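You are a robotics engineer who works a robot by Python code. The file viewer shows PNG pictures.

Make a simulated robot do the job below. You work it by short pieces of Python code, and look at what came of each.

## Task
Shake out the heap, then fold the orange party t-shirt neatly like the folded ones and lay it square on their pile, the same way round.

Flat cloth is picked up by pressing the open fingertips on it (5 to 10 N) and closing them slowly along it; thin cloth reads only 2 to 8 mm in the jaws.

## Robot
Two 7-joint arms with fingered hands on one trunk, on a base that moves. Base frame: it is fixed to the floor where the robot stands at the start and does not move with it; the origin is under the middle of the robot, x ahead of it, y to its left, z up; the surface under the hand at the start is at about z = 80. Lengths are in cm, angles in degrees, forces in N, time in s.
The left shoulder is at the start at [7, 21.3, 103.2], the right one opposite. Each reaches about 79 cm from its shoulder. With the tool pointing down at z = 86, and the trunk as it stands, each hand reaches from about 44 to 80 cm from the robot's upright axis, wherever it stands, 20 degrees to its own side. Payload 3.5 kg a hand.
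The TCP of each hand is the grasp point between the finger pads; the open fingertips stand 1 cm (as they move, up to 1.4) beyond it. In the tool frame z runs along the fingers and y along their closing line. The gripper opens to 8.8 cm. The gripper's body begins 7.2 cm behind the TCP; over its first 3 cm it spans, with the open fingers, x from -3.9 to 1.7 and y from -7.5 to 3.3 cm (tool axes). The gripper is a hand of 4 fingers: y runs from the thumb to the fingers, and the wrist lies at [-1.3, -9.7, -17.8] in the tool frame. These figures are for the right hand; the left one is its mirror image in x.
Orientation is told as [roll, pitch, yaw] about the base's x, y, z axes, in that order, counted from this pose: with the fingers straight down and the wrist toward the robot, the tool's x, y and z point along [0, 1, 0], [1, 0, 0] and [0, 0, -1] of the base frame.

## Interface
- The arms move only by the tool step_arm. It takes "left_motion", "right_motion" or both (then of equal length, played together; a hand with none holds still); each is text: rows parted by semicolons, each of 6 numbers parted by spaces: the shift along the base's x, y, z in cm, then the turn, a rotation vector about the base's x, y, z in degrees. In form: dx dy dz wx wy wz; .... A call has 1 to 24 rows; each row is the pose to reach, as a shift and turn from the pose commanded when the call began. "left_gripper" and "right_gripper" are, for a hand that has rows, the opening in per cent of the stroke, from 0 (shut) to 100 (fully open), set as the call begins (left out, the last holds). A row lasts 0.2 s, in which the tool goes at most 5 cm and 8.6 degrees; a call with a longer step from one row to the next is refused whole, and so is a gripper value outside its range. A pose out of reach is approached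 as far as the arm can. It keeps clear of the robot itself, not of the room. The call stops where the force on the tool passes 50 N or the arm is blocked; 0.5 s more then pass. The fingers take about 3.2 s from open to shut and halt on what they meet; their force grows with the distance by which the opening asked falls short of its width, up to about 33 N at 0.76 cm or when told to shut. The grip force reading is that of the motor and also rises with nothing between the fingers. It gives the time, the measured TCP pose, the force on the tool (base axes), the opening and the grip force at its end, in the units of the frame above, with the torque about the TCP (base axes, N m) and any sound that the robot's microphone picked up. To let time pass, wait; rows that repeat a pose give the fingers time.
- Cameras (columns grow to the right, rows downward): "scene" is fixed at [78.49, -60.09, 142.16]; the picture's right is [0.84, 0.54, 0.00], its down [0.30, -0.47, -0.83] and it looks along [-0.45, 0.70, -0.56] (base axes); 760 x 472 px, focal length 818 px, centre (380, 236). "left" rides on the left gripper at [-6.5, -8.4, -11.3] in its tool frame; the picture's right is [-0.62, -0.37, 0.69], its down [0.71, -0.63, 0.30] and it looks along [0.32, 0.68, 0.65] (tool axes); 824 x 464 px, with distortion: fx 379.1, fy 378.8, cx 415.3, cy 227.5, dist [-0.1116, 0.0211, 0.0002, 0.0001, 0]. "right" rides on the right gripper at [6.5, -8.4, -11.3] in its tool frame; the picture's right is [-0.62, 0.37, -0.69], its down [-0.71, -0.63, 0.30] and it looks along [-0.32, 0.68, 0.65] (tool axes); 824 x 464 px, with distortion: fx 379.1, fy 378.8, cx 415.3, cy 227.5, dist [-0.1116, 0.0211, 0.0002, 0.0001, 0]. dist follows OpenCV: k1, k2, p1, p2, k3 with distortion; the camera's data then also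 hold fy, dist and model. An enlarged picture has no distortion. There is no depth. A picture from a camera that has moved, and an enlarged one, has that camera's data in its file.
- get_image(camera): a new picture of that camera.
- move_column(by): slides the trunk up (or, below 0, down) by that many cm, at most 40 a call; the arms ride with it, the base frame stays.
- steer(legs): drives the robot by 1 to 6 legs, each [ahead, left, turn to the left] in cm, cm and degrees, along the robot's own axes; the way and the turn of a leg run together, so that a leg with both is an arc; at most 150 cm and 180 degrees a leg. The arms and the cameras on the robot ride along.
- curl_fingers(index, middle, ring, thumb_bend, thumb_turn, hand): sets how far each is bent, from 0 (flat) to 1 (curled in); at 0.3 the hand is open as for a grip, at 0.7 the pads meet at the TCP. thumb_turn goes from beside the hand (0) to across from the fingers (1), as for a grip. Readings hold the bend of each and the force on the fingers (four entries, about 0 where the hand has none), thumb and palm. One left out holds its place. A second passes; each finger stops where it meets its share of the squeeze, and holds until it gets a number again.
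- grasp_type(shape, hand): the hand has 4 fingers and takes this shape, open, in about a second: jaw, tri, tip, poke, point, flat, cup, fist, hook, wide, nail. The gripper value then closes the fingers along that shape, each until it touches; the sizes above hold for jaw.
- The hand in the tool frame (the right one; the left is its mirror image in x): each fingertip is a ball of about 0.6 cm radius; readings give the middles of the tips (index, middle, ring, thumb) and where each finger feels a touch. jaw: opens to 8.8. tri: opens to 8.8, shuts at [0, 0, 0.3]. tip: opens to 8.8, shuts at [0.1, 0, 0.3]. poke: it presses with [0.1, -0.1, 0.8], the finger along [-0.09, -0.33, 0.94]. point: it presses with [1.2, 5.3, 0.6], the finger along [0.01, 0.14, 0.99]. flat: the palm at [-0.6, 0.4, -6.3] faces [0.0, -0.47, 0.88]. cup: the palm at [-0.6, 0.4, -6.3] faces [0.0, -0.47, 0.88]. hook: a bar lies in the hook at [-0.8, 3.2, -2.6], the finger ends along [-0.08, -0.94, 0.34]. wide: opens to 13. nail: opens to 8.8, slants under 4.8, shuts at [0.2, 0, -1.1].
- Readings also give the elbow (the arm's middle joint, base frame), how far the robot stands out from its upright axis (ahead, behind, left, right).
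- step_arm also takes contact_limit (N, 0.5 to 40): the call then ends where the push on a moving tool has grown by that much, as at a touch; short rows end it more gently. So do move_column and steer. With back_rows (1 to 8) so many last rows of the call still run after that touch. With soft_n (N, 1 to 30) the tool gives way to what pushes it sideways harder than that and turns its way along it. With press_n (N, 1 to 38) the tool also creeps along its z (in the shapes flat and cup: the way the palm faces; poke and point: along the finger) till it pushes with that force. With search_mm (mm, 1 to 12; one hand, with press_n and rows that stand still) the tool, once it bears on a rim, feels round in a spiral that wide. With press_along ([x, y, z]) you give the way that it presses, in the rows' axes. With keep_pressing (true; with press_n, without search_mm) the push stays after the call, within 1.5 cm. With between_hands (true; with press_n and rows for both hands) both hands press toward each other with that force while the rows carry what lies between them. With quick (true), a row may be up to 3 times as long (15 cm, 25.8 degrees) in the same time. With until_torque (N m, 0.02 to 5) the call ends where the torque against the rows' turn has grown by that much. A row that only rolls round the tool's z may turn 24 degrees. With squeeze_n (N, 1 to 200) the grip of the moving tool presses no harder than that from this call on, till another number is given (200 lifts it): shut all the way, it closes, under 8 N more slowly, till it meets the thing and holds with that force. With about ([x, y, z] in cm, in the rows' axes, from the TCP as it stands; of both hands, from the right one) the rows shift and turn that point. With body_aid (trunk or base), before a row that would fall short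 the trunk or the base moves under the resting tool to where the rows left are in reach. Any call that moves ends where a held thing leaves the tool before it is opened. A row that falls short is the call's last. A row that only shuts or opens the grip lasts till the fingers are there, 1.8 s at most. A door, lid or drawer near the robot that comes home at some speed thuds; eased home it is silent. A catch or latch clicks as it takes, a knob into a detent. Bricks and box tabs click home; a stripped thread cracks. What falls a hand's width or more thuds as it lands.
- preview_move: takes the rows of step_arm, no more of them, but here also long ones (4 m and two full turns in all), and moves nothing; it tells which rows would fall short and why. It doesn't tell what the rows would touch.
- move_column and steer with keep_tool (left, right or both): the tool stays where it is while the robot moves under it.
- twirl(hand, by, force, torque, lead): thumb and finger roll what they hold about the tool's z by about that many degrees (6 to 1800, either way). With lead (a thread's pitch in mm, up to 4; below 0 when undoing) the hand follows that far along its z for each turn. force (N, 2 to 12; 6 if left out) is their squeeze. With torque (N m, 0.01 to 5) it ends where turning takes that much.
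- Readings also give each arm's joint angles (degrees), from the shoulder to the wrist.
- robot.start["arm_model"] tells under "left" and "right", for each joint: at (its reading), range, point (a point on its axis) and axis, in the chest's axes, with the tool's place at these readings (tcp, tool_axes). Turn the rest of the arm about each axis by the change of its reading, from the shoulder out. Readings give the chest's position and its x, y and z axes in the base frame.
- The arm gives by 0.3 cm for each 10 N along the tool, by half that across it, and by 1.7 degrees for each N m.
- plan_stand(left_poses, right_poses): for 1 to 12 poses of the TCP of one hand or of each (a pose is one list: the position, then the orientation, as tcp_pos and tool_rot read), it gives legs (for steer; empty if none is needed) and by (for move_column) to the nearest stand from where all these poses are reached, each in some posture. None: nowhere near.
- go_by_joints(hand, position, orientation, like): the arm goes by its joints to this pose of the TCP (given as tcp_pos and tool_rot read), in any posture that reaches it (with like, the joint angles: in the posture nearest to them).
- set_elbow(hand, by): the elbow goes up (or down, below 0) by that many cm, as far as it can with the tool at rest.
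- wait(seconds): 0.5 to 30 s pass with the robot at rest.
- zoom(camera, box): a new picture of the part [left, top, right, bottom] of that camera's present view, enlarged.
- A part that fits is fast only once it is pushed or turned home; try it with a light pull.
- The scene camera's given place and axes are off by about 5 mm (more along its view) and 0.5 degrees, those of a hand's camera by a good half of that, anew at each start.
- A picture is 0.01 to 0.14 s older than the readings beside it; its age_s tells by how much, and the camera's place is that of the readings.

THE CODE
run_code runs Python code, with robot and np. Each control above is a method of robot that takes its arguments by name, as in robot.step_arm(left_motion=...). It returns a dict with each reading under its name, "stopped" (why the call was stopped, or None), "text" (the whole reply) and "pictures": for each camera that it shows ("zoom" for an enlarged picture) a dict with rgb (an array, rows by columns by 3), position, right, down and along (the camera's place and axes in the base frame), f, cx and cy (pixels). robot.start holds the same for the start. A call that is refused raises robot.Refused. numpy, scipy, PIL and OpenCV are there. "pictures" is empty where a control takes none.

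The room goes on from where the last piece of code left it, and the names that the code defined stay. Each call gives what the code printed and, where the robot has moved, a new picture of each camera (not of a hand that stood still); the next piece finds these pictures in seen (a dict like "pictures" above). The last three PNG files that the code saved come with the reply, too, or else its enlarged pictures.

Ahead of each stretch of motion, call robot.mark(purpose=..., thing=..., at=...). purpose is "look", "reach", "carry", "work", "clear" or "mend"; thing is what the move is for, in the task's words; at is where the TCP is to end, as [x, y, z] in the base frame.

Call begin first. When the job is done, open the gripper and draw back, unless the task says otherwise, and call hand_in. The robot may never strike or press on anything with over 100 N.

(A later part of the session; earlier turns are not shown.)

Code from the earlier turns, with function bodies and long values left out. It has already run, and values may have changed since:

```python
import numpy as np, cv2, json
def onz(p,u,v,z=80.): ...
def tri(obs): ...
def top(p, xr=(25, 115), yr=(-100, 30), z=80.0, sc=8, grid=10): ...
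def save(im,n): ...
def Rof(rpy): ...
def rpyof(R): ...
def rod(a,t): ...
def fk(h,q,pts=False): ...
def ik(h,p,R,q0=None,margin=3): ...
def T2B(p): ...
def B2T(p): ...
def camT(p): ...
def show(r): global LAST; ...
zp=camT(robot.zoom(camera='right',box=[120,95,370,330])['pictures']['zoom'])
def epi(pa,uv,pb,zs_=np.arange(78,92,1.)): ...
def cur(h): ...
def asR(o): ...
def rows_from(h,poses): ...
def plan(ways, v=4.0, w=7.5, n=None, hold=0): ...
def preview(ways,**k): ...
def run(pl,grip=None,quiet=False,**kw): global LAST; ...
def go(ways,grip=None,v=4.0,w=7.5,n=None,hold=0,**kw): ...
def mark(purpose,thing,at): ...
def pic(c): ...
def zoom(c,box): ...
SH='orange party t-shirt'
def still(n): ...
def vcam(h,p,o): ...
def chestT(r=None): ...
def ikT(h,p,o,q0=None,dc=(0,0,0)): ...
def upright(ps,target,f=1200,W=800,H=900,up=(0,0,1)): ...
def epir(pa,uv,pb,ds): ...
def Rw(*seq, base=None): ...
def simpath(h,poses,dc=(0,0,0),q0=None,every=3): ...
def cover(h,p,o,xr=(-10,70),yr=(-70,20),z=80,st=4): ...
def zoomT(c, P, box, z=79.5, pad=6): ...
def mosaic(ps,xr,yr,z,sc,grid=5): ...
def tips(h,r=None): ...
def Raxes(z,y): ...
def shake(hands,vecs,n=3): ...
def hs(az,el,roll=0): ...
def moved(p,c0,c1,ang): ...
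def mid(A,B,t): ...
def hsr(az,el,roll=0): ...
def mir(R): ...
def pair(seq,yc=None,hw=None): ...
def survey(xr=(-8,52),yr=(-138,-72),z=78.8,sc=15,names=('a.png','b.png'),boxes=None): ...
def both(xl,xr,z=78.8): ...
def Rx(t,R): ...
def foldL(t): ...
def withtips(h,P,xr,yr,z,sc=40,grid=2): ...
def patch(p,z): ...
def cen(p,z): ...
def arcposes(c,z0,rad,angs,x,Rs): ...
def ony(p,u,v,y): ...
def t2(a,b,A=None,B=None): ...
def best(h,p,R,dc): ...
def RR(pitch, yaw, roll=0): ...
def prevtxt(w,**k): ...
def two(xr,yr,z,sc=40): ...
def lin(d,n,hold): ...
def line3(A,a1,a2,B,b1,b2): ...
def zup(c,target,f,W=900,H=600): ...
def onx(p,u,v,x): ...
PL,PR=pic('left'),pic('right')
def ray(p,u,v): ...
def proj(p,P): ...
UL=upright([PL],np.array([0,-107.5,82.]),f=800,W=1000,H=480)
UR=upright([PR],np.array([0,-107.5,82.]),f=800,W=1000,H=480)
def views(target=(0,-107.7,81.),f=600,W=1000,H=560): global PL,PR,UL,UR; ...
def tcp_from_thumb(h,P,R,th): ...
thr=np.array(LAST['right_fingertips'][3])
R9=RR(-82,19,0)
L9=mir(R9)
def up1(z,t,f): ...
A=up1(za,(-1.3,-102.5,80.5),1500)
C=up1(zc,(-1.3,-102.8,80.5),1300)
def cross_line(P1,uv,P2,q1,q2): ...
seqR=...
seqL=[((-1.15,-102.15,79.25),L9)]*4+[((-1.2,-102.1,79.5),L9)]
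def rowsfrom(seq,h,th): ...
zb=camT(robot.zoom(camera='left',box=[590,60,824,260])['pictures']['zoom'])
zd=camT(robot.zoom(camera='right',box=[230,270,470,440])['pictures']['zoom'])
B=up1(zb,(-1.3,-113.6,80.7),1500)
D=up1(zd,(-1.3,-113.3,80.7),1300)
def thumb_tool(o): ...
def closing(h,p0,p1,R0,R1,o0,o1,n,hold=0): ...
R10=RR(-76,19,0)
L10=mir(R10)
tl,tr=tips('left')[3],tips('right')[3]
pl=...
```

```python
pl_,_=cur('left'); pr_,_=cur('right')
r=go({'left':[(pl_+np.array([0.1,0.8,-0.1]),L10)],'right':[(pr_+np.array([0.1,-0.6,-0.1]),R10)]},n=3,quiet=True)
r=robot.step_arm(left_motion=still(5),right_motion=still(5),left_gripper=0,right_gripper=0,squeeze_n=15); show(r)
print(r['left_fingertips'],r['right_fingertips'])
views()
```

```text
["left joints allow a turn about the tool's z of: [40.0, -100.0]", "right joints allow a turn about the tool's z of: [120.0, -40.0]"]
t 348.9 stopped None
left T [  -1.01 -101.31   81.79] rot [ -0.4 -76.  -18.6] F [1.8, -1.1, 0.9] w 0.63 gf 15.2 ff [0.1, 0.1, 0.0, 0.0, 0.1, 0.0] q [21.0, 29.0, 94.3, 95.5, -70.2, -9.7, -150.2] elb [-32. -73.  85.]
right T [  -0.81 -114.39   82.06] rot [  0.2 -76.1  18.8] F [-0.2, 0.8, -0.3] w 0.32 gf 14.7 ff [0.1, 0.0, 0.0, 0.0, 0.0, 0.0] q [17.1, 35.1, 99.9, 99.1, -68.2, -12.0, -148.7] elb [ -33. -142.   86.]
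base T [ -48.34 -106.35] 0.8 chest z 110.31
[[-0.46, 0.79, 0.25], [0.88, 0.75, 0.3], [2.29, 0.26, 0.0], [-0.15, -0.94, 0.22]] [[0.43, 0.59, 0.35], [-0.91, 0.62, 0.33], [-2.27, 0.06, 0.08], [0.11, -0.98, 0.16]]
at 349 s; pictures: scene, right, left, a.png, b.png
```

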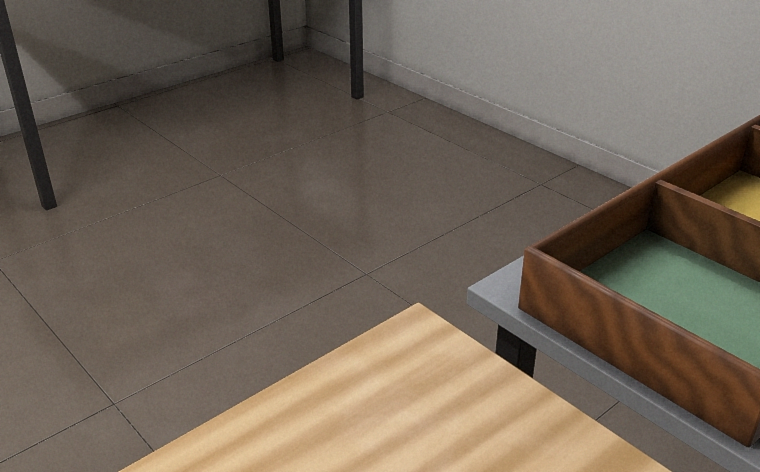

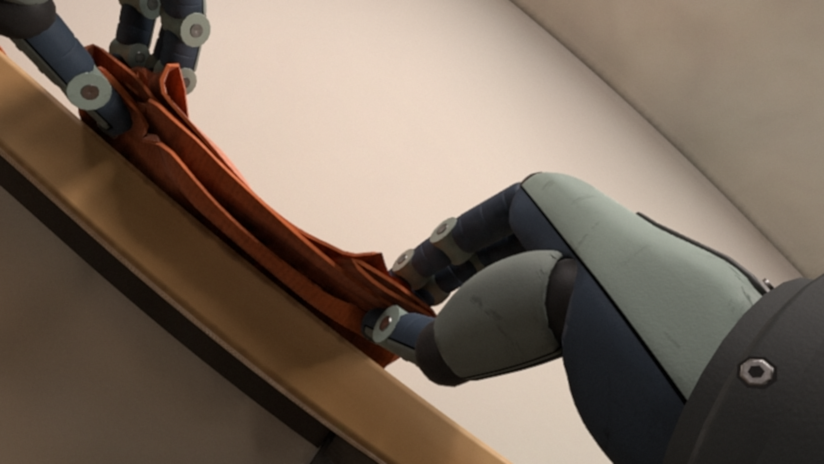

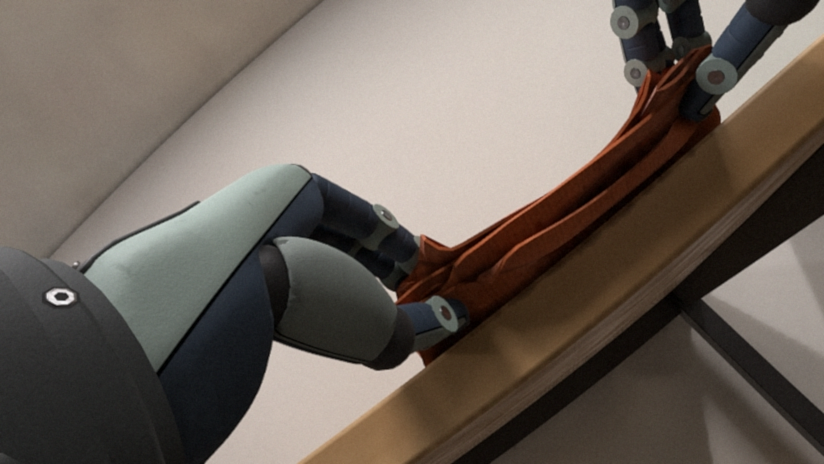

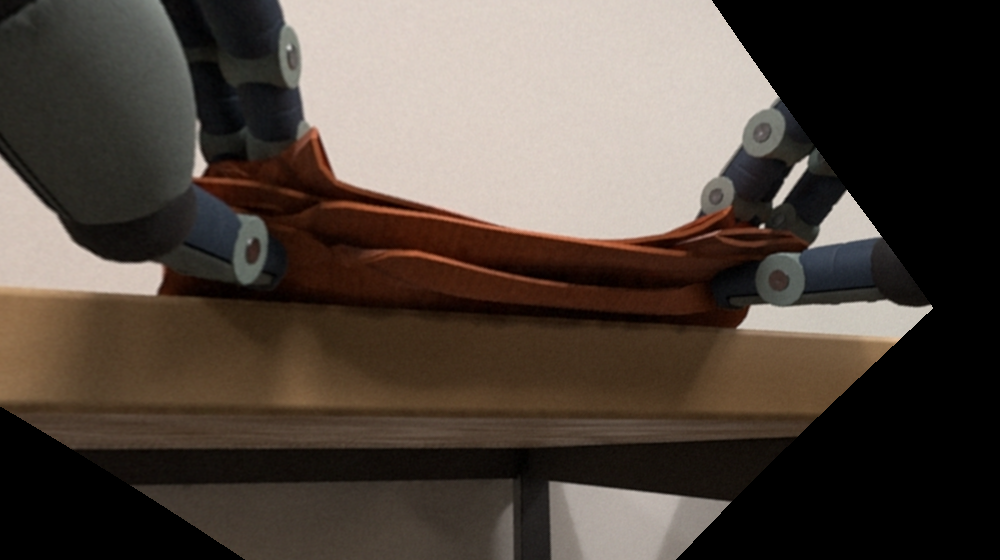

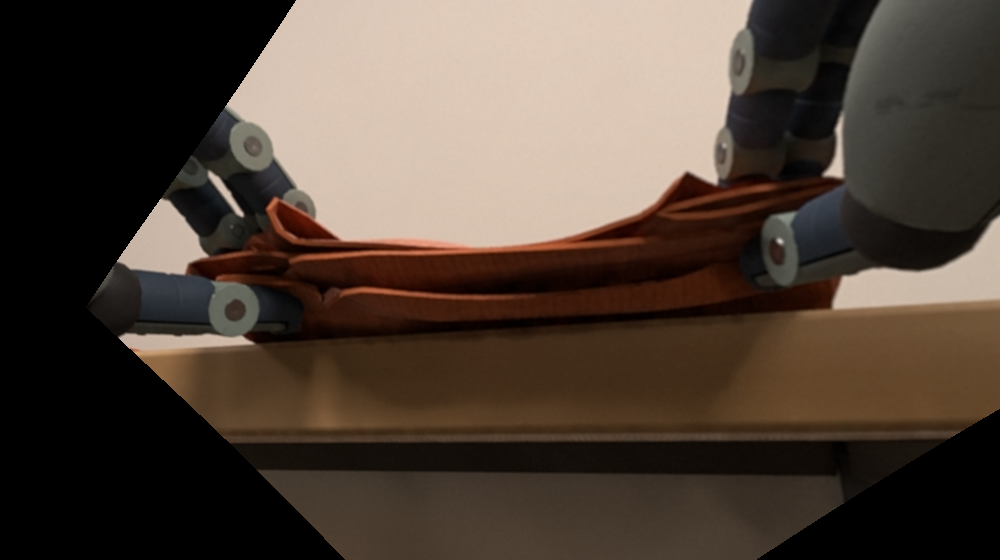

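```python
def Ry(a,R): return Rw(('y',a),base=R)
print(np.round(Ry(40,R10)[:,2],2),np.round(R10[:,2],2))
YL,YR=-101.3,-114.4
seq=[(0.0,86,8),(3.5,93,24),(9,99.5,40),(13,108,50)]
w={'left':[((x-0.1,YL,z-0.3),Ry(a,L10)) for x,z,a in seq],'right':[((x,YR,z),Ry(a,R10)) for x,z,a in seq]}
t=prevtxt(w); print(t)
assert 'every row' in t and Ry(40,R10)[2,2]<R10[2,2]
mark('carry',SH,(13,YR,108))
r=go({h:w[h][:2] for h in w},v=2.5)
print(r['left_fingertips'],r['right_fingertips'])
```

```text
[ 0.55  0.32 -0.78] [ 0.92  0.32 -0.24]
10 rows: every row is in reach
t 350.9 stopped None
left T [   3.46 -101.21   92.61] rot [-12.5 -52.5  -7.5] F [2.3, -0.5, 0.7] w 0.49 gf 14.8 ff [0.0, 0.0, 0.1, 0.1, 0.0, 0.1] q [37.0, 37.6, 104.3, 125.4, -51.2, 40.8, -151.3] elb [-26. -69.  91.]
right T [   3.54 -114.39   93.  ] rot [ 11.9 -52.4   8. ] F [-0.2, 0.7, -0.5] w 0.07 gf 15.0 ff [0.0, 0.0, 0.0, 0.1, 0.1, 0.0] q [34.7, 46.1, 108.1, 128.9, -47.4, 39.7, -146.2] elb [ -27. -147.   92.]
base T [ -48.34 -106.35] 0.8 chest z 110.35
["left joints allow a turn about the tool's z of: [180.0, -30.0]", "right joints allow a turn about the tool's z of: [30.0, -110.0]"]
[[-0.47, 0.73, 0.31], [0.94, 0.71, 0.27], [2.28, 0.14, -0.02], [-0.06, -1.08, 0.16]] [[0.27, 0.49, 0.38], [-0.95, 0.46, 0.23], [-2.35, -0.12, 0.15], [0.07, -1.07, 0.14]]
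at 351 s; pictures: scene, right, left
```

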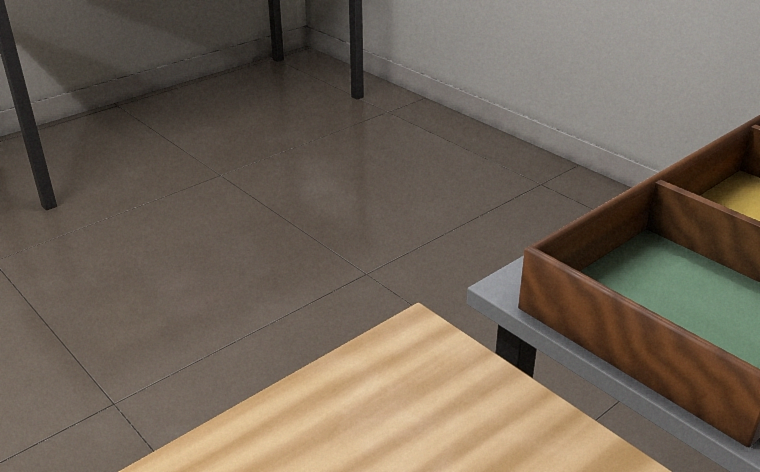

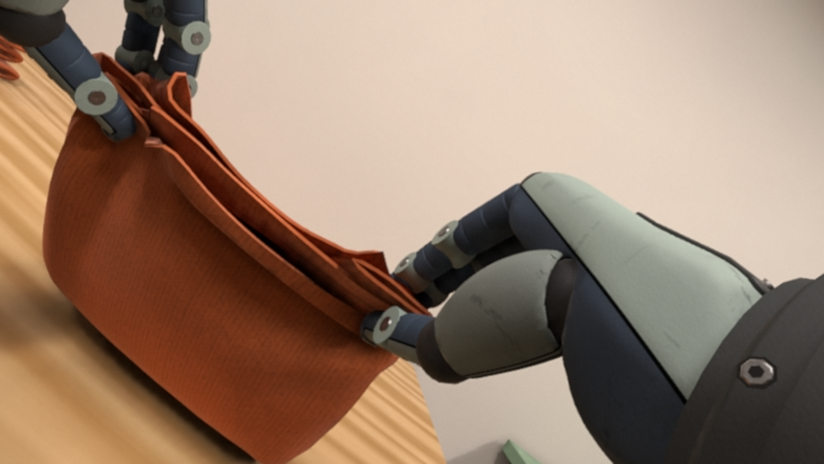

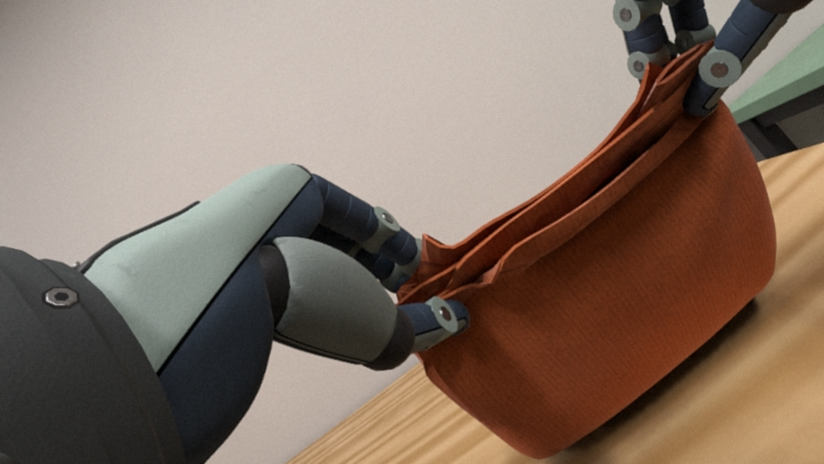

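```python
r=go({h:w[h][2:] for h in w},v=2.5)
print(r['left_fingertips'],r['right_fingertips'])
views((13,-107.8,98),f=420,W=800,H=640)
```

```text
t 353.6 stopped None
left T [  12.94 -101.37  107.7 ] rot [-16.4 -26.6  -5.2] F [0.9, -0.4, 0.4] w 0.28 gf 15.0 ff [0.0, 0.0, 0.0, 0.0, 0.0, 0.0] q [87.2, 29.5, 123.8, 98.5, 67.7, 40.8, -47.6] elb [-15. -72. 111.]
right T [  12.99 -114.4   108.03] rot [ 16.4 -26.7   5. ] F [-0.3, 0.6, -0.7] w 0.0 gf 15.0 ff [0.1, 0.1, 0.0, 0.1, 0.1, 0.0] q [89.1, 38.0, 121.5, 102.3, 66.3, 36.4, -46.4] elb [ -16. -143.  111.]
base T [ -48.34 -106.35] 0.8 chest z 110.36
["left joints allow a turn about the tool's z of: [150.0, -90.0]", "right joints allow a turn about the tool's z of: [110.0, -240.0]"]
[[-0.45, 0.55, 0.34], [0.96, 0.6, 0.33], [2.26, 0.11, 0.12], [0.04, -1.25, 0.37]] [[0.16, 0.36, 0.3], [-0.99, 0.38, 0.19], [-2.35, -0.12, 0.15], [-0.06, -1.21, 0.31]]
at 355 s; pictures: scene, right, left, a.png, b.png
```

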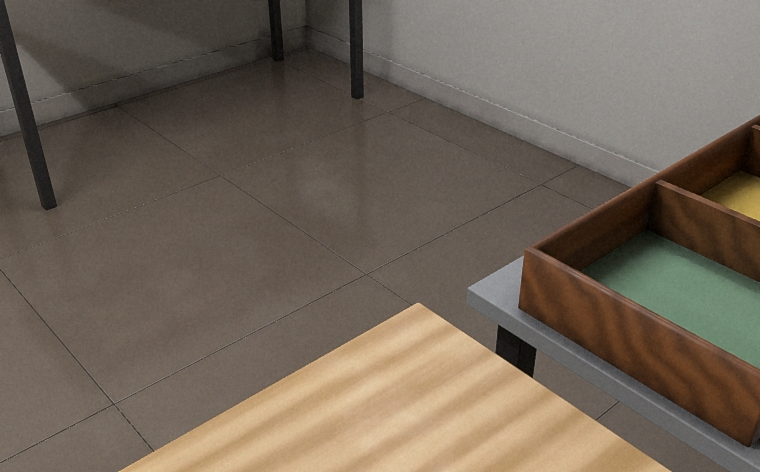

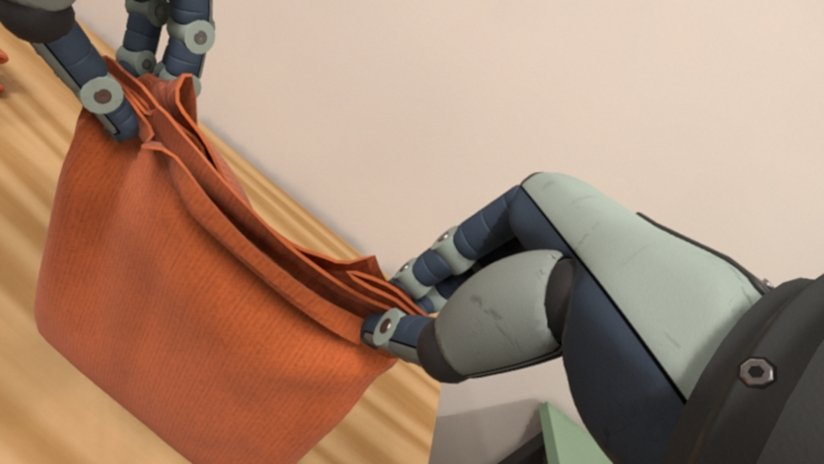

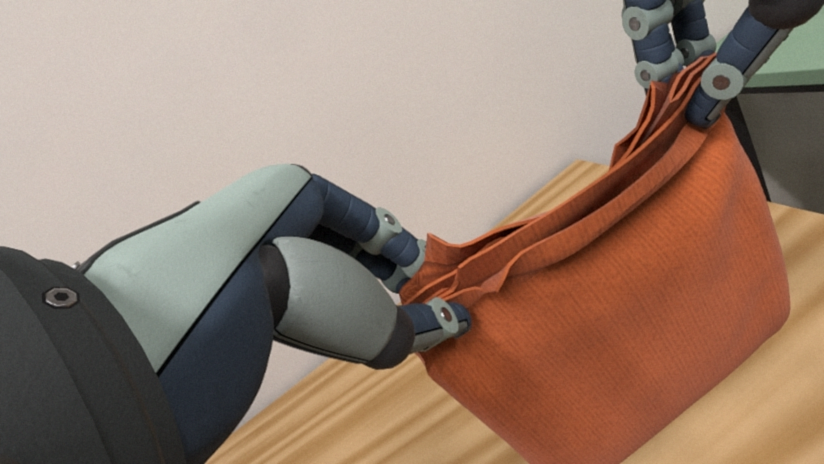

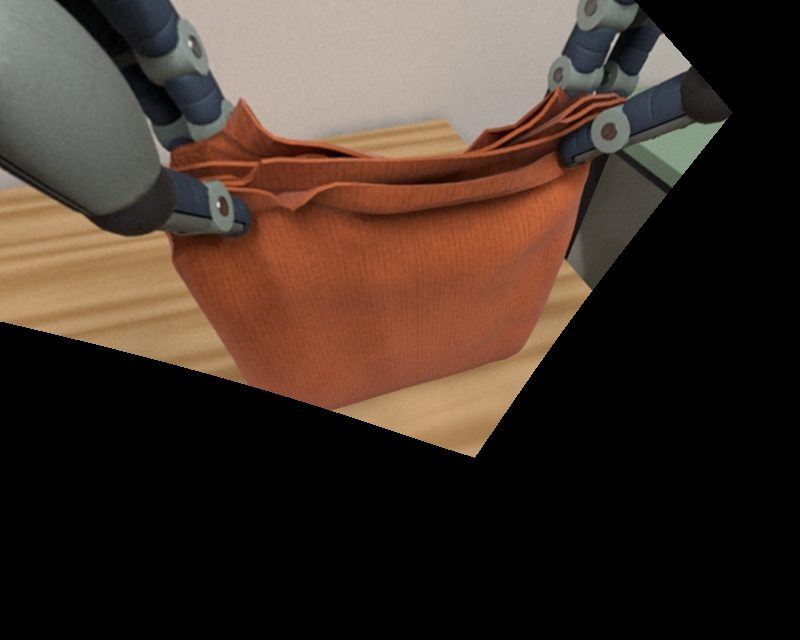

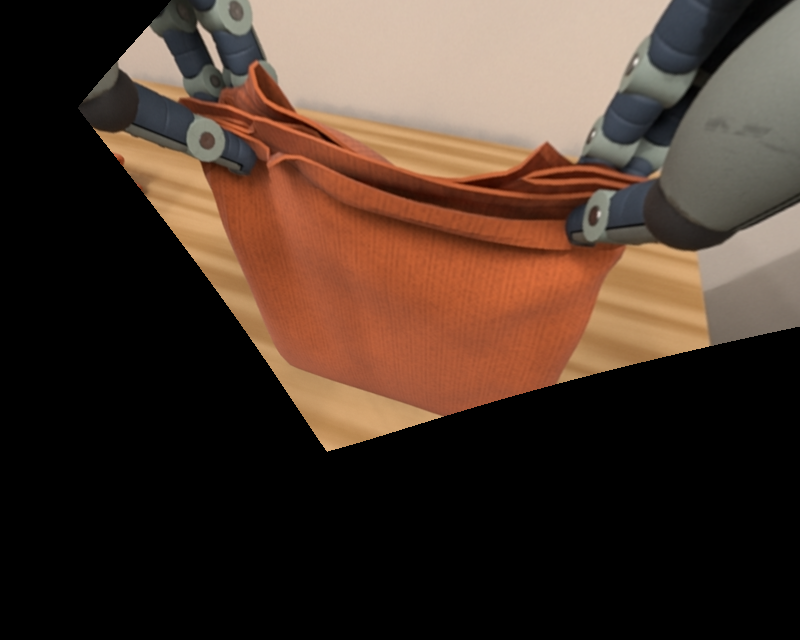

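```python
mark('carry',SH,(26,-59.2,108))
r=robot.steer(legs=[[15.4,49.2,4.9]]); show(r)
print(r['left_fingertips'],r['right_fingertips'])
views((25,-52.8,95),f=420,W=800,H=640)
```

```text
t 357.8 stopped None
left T [ 24.46 -44.39 107.76] rot [-16.3 -26.7   0.3] F [1.4, -0.4, 0.5] w 0.28 gf 15.0 ff [0.1, 0.0, 0.0, 0.0, 0.0, 0.0] q [87.2, 29.5, 123.8, 98.8, 67.8, 40.9, -47.5] elb [ -6. -18. 111.]
right T [ 25.87 -57.34 107.99] rot [ 16.4 -26.8  10.6] F [-0.2, 0.3, -0.5] w 0.0 gf 15.1 ff [0.0, 0.0, 0.1, 0.0, 0.1, 0.0] q [89.0, 38.1, 121.6, 102.4, 66.2, 36.4, -46.5] elb [ -0. -89. 112.]
base T [-36.27 -55.46] 6.2 chest z 110.35
[[-0.45, 0.55, 0.34], [0.96, 0.6, 0.33], [2.26, 0.11, 0.12], [0.04, -1.25, 0.37]] [[0.16, 0.36, 0.3], [-0.99, 0.38, 0.19], [-2.35, -0.12, 0.15], [-0.06, -1.21, 0.31]]
at 358 s; pictures: scene, right, left, a.png, b.png
```

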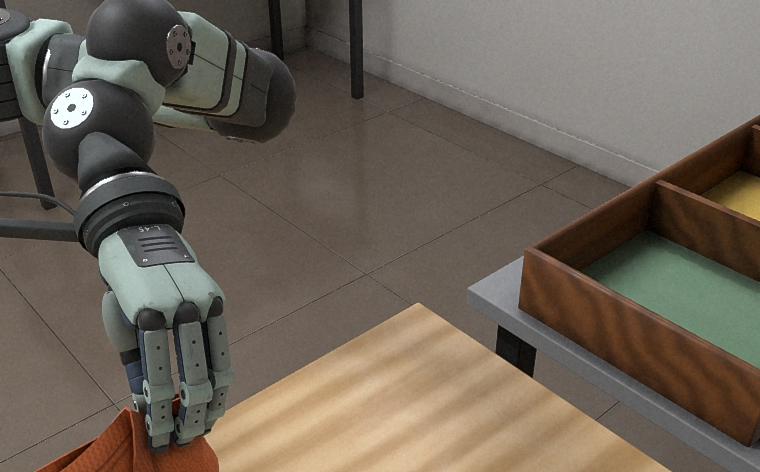

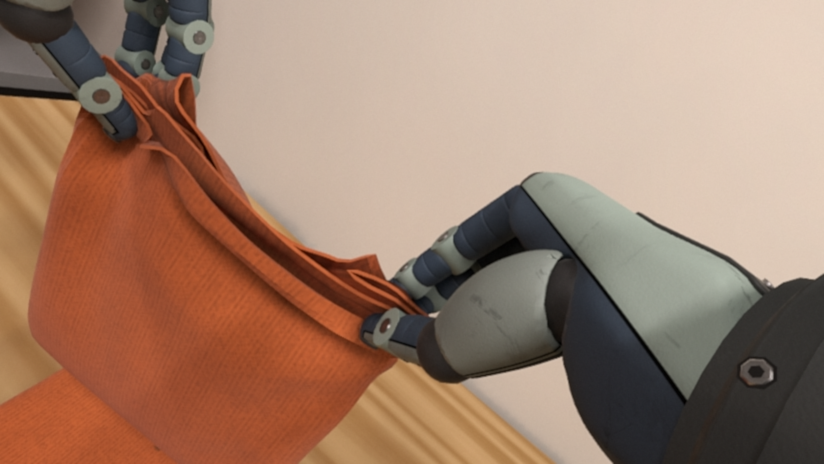

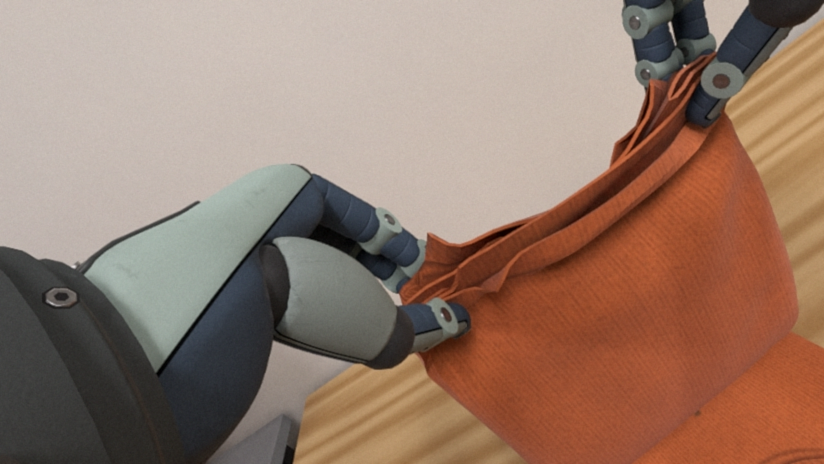

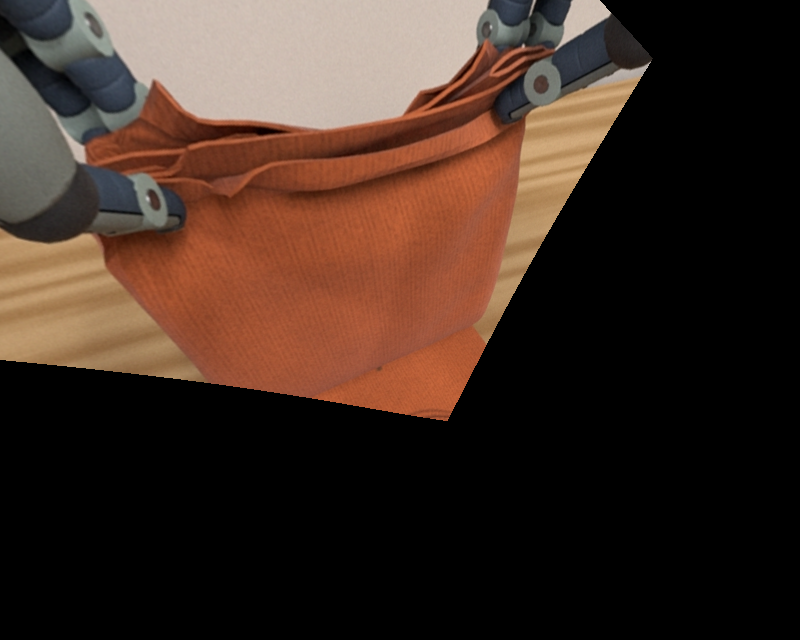

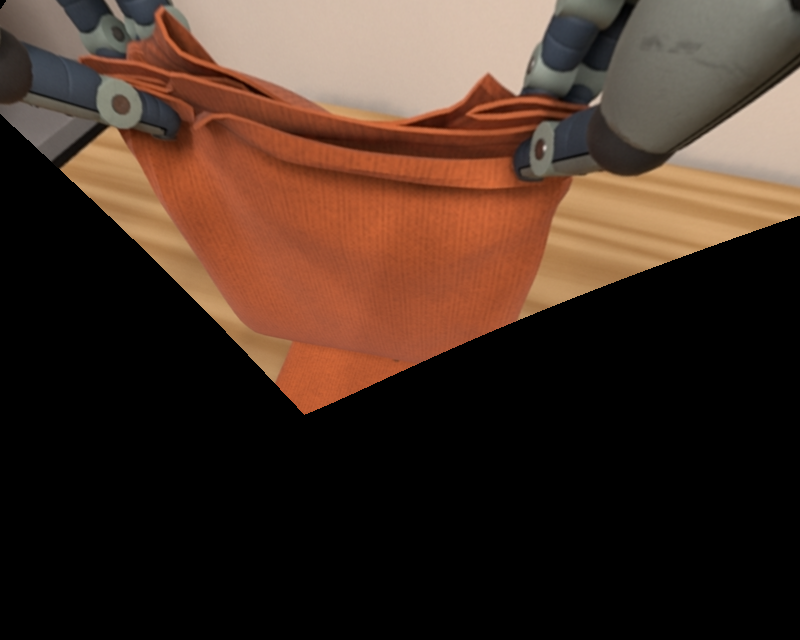

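```python
zl=camT(robot.zoom(camera='left',box=[600,280,824,464])['pictures']['zoom']); zr=camT(robot.zoom(camera='right',box=[0,280,224,464])['pictures']['zoom'])
a=mosaic([zl],(16,36),(-66,-40),85.5,24); b=mosaic([zr],(16,36),(-66,-40),85.5,24); c=mosaic([zp],(16,36),(-66,-40),85.5,24)
save(np.hstack([np.asarray(x) for x in (a,b,c)]),'a.png')
print(tri([(PL,698,413),(PR,156,447)]), onz(PL,698,413,85.5), onz(PR,156,447,85.5))
for z in (88.5,89.5,90.5):
    print(z,[np.round(onz(PL,*q,z),1).tolist() for q in [(797,322),(785,337),(640,458)]],[np.round(onz(PR,*q,z),1).tolist() for q in [(29,325),(45,352),(172,460)]])
```

```text
(array([ 26.74815977, -51.8912602 ,  86.55468767]), [np.float64(0.1662627705311591), np.float64(0.16626277053116914)]) [ 27.50813383 -52.04633182  85.5       ] [ 27.08014048 -51.7609858   85.5       ]
88.5 [[27.0, -60.4, 88.5], [26.7, -59.1, 88.5], [25.5, -46.9, 88.5]] [[25.2, -40.7, 88.5], [24.8, -42.9, 88.5], [25.7, -53.5, 88.5]]
89.5 [[26.4, -59.9, 89.5], [26.1, -58.6, 89.5], [25.0, -46.9, 89.5]] [[24.7, -41.3, 89.5], [24.3, -43.4, 89.5], [25.2, -53.6, 89.5]]
90.5 [[25.8, -59.4, 90.5], [25.5, -58.2, 90.5], [24.4, -46.9, 90.5]] [[24.2, -41.8, 90.5], [23.9, -43.9, 90.5], [24.7, -53.8, 90.5]]
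at 358 s; pictures: a.png
```

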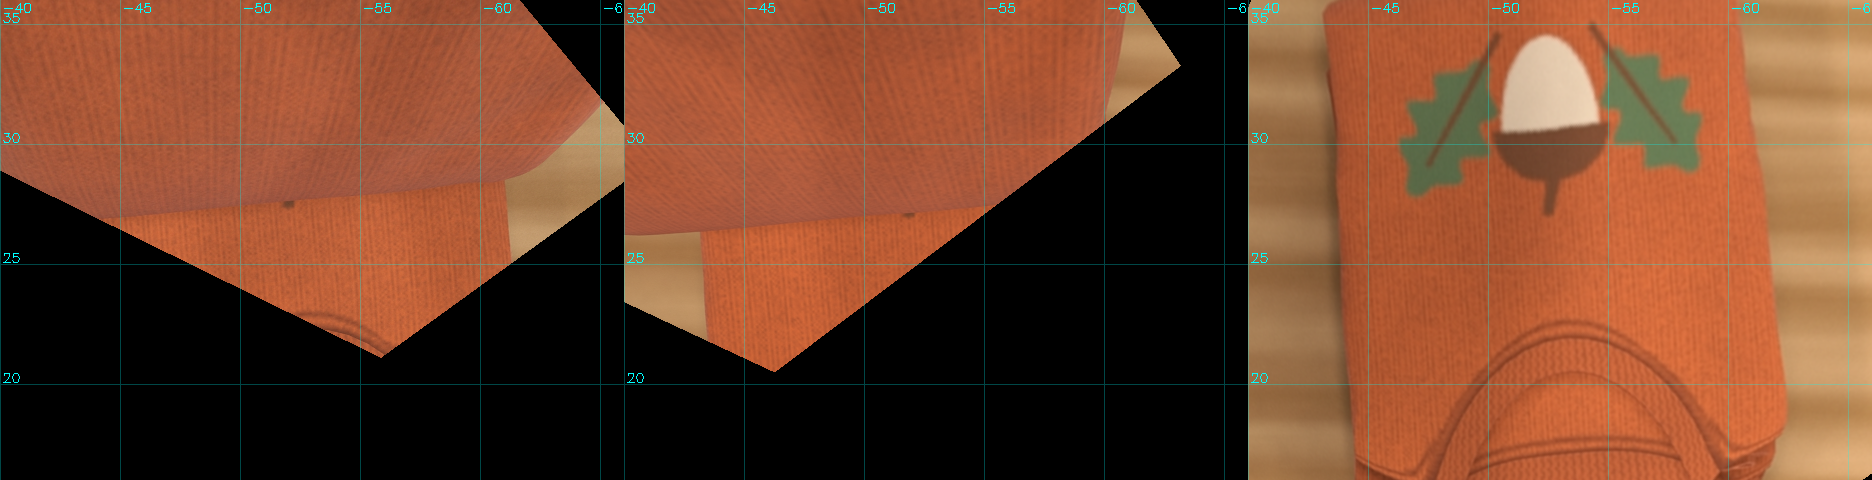

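```python
HD=4.7; O=np.array([25.9,-52.2]); uu=np.array([np.cos(np.radians(HD)),np.sin(np.radians(HD))]); vv=np.array([-uu[1],uu[0]])
def PP(u,v,z): q=O+u*uu+v*vv; return np.array([q[0],q[1],z])
def layw(seq,v0=-0.2,hw=6.55):
    return {'left':[(PP(u-0.05,v0+hw,z-0.15),Rw(('y',a),('z',HD),base=L10)) for u,z,a in seq],'right':[(PP(u+0.05,v0-hw,z+0.15),Rw(('y',a),('z',HD),base=R10)) for u,z,a in seq]}
from scipy.spatial.transform import Rotation as Rot
chk=layw([(-0.6,107.85,50)])
for h in chk: print(h,np.round(chk[h][0][0]-cur(h)[0],2),np.round(np.degrees(Rot.from_matrix(chk[h][0][1]@cur(h)[1].T).as_rotvec()),1))
s1=[(6,107.5,48),(10,106,45),(9,104.2,42),(4.3,102.3,36)]
s2=[(-1.2,98,28),(-5.6,92.5,20),(-7.6,89.3,17),(-8.0,88.0,16)]
print(prevtxt(layw(s1+s2)))
preview(layw(s1+s2))
```

```text
left [ 0.27 -1.53 -0.06] [ 0.1  0.1 -0.6]
right [ 0.03 -1.63  0.01] [-0.2  0.1 -0.9]
12 rows: every row is in reach
12 rows: every row is in reach
left fingertips at the last pose, as now bent (base frame): [[43.1, -40.4, 88.2], [43.9, -39.3, 88.1], [44.2, -37.9, 87.7], [42.6, -39.7, 86.6]]
right fingertips at the last pose, as now bent (base frame): [[40.8, -52.5, 88.4], [40.9, -53.6, 88.2], [40.6, -54.9, 87.9], [40.0, -52.7, 87.0]]
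at 358 s; pictures: scene
```

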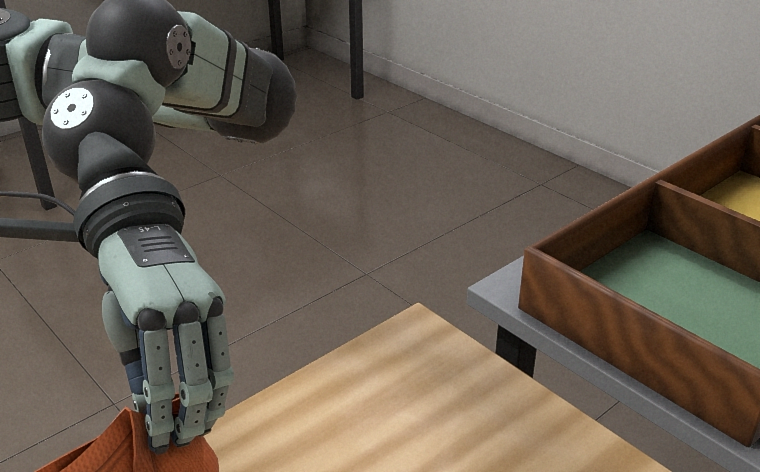

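```python
mark('carry',SH,layw([s2[-1]])['right'][0][0])
r=go(layw([(6,107.4,50),(9.6,105.7,50)]),v=1.8)
zl=camT(robot.zoom(camera='left',box=[560,250,824,464])['pictures']['zoom']); zr=camT(robot.zoom(camera='right',box=[0,250,264,464])['pictures']['zoom'])
a=mosaic([zl],(26,44),(-66,-38),85.5,26); b=mosaic([zr],(26,44),(-66,-38),85.5,26)
save(np.hstack([np.asarray(x) for x in (a,b)]),'a.png')
print(r['left_fingertips'],r['right_fingertips'])
```

```text
t 360.8 stopped None
left T [ 34.96 -44.96 105.51] rot [-16.3 -26.6  -0.2] F [1.2, -0.4, 0.2] w 0.28 gf 14.9 ff [0.0, 0.0, 0.0, 0.1, 0.0, 0.0] q [88.3, 19.1, 116.7, 67.9, 45.8, 31.7, -72.2] elb [ -4. -23. 111.]
right T [ 36.03 -58.03 105.84] rot [ 16.3 -26.9   9.7] F [-0.1, 0.5, -0.6] w 0.0 gf 14.7 ff [0.0, 0.0, 0.0, 0.0, 0.0, 0.1] q [88.4, 31.7, 116.1, 75.6, 47.6, 28.4, -69.5] elb [  1. -86. 111.]
base T [-36.27 -55.45] 6.2 chest z 110.3
["left joints allow a turn about the tool's z of: [70.0, -70.0]", "right joints allow a turn about the tool's z of: [80.0, -70.0]"]
[[-0.45, 0.55, 0.34], [0.96, 0.6, 0.33], [2.26, 0.11, 0.12], [0.04, -1.25, 0.37]] [[0.16, 0.36, 0.3], [-0.99, 0.38, 0.19], [-2.35, -0.12, 0.15], [-0.06, -1.21, 0.31]]
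at 362 s; pictures: scene, right, left, a.png
```

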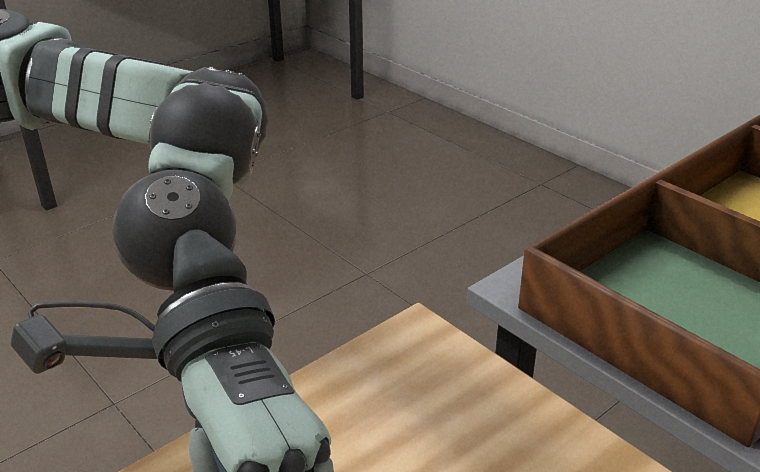

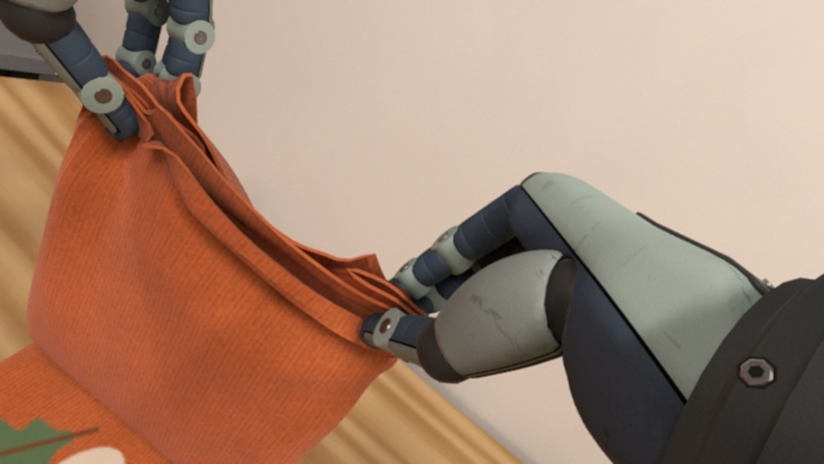

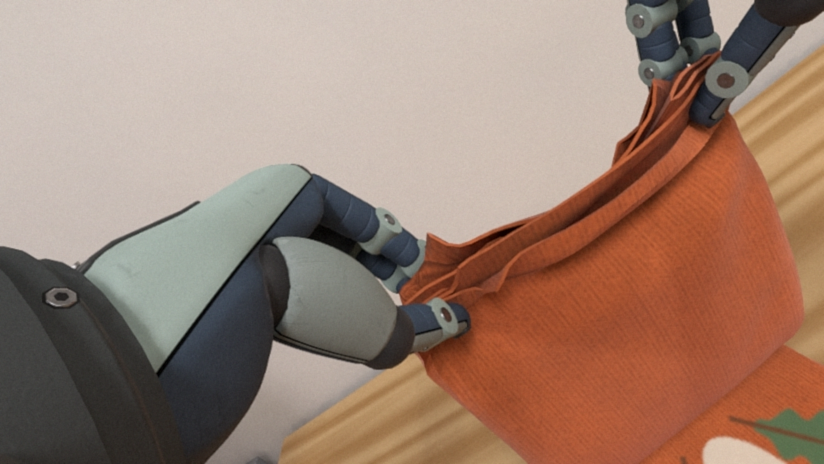

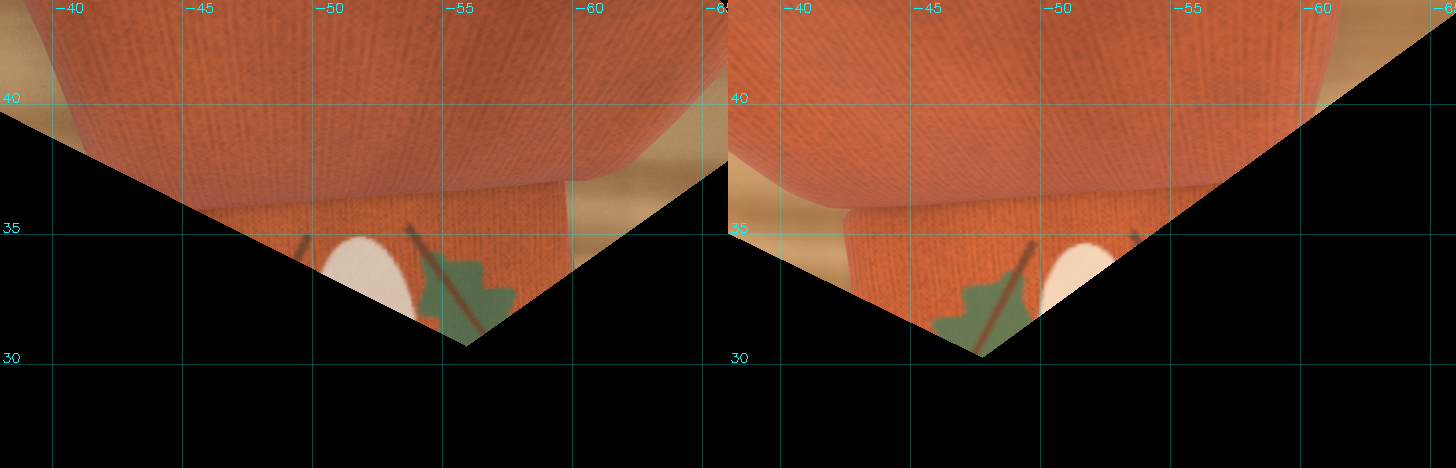

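```python
sA=[(9.7,103.6,46),(5.5,101.5,38),(-0.6,97.2,29),(-5.0,92.5,22)]
r=go(layw(sA),v=2.5)
print(r['left_fingertips'],r['right_fingertips'])
views((20,-52.7,88),f=480,W=900,H=600)
```

```text
t 364.3 stopped None
left T [ 20.27 -46.28  92.32] rot [-12.3 -54.4  -3.2] F [2.1, -0.4, 0.7] w 0.17 gf 15.3 ff [0.0, 0.0, 0.0, 0.0, 0.0, 0.0] q [63.0, 35.4, 78.2, 111.6, -55.4, 42.6, -129.3] elb [-11. -16.  98.]
right T [ 21.46 -59.32  92.7 ] rot [ 11.8 -54.4  12.7] F [0.0, 0.5, -0.5] w 0.0 gf 14.8 ff [0.1, 0.0, 0.0, 0.0, 0.0, 0.0] q [53.1, 49.2, 90.9, 118.3, -48.5, 37.4, -129.8] elb [ -7. -94.  98.]
base T [-36.27 -55.45] 6.2 chest z 110.46
["left joints allow a turn about the tool's z of: [180.0, -50.0]", "right joints allow a turn about the tool's z of: [60.0, -180.0]"]
[[-0.25, 0.56, 0.34], [0.92, 0.69, 0.31], [2.26, 0.02, 0.02], [-0.01, -1.1, 0.29]] [[0.12, 0.43, 0.4], [-0.95, 0.29, 0.38], [-2.35, -0.12, 0.15], [0.0, -1.14, 0.27]]
at 365 s; pictures: scene, right, left, a.png, b.png
```

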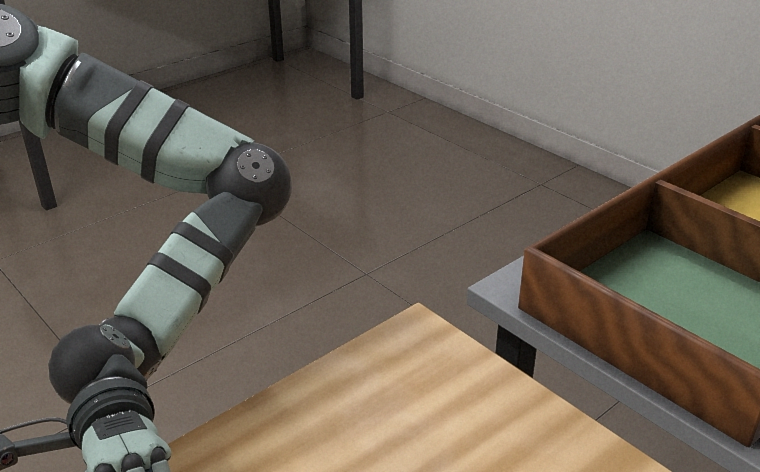

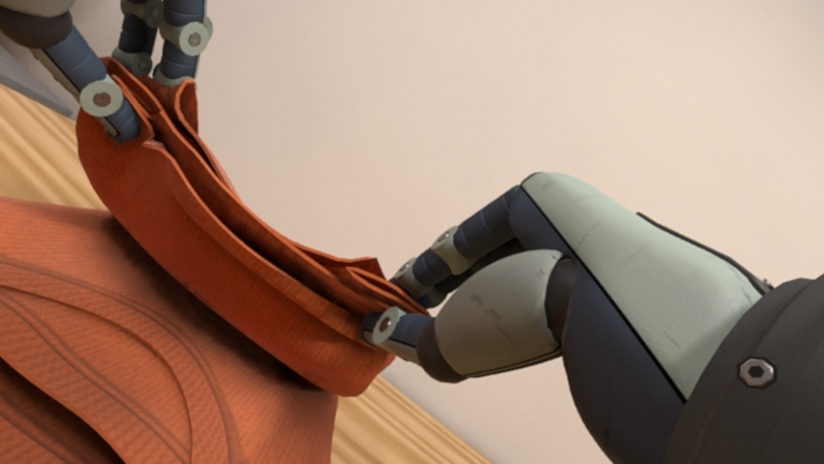

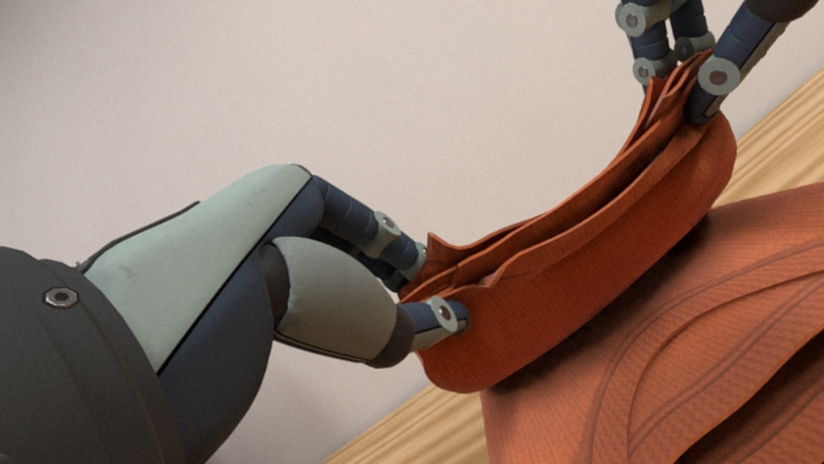

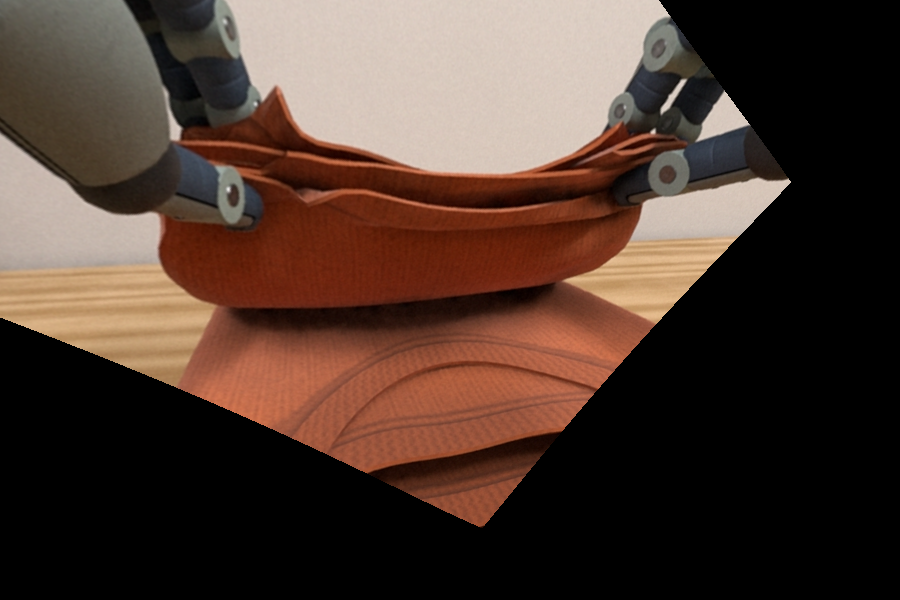

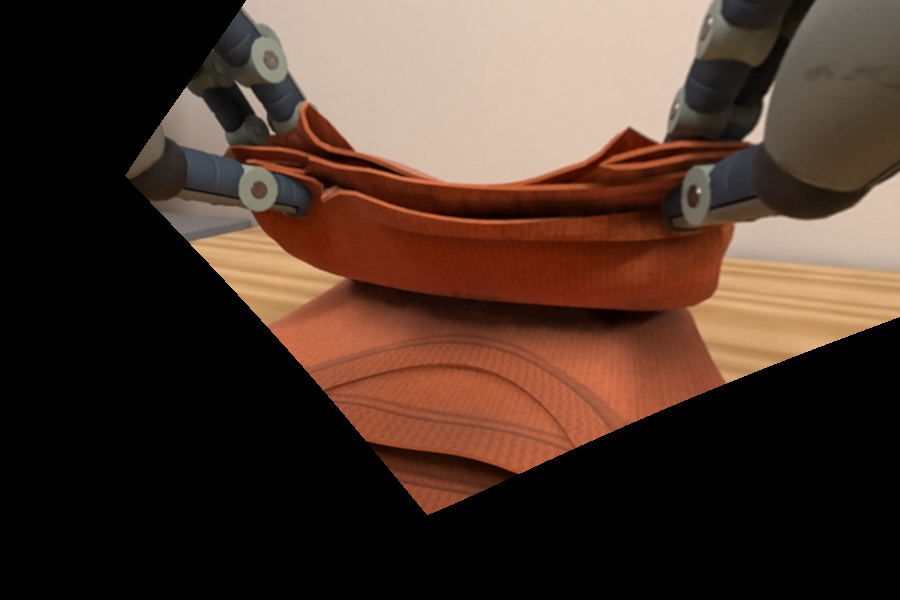

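```python
sB=[(-7.2,89.8,18),(-8.0,88.1,16)]
r=go(layw(sB),v=1.8)
print(np.round(tips('left'),2)); print(np.round(tips('right'),2))
views((17,-52.9,86.5),f=560,W=1000,H=560)
```

```text
t 367.4 stopped None
left T [ 17.38 -46.54  88.03] rot [-10.5 -60.5  -4.4] F [2.2, -0.1, 1.8] w 0.14 gf 14.6 ff [0.0, 0.0, 0.0, 0.0, 0.1, 0.0] q [53.6, 31.9, 73.8, 107.5, -70.9, 30.2, -140.8] elb [-12. -18.  94.]
right T [ 18.55 -59.58  88.32] rot [ 10.6 -60.4  13.4] F [0.3, 0.6, 0.7] w 0.0 gf 14.9 ff [0.1, 0.0, 0.1, 0.1, 0.1, 0.0] q [44.1, 45.5, 85.8, 114.5, -64.3, 24.1, -140.5] elb [ -9. -93.  94.]
base T [-36.27 -55.45] 6.2 chest z 110.32
["left joints allow a turn about the tool's z of: [170.0, -60.0]", "right joints allow a turn about the tool's z of: [70.0, -170.0]"]
[[ 17.88 -46.88  88.38]
 [ 18.19 -45.75  88.4 ]
 [ 17.93 -44.35  87.83]
 [ 17.08 -46.58  86.93]]
[[ 19.08 -59.29  88.55]
 [ 19.35 -60.27  88.3 ]
 [ 19.51 -61.69  87.93]
 [ 18.21 -59.61  87.2 ]]
at 368 s; pictures: scene, right, left, a.png, b.png
```

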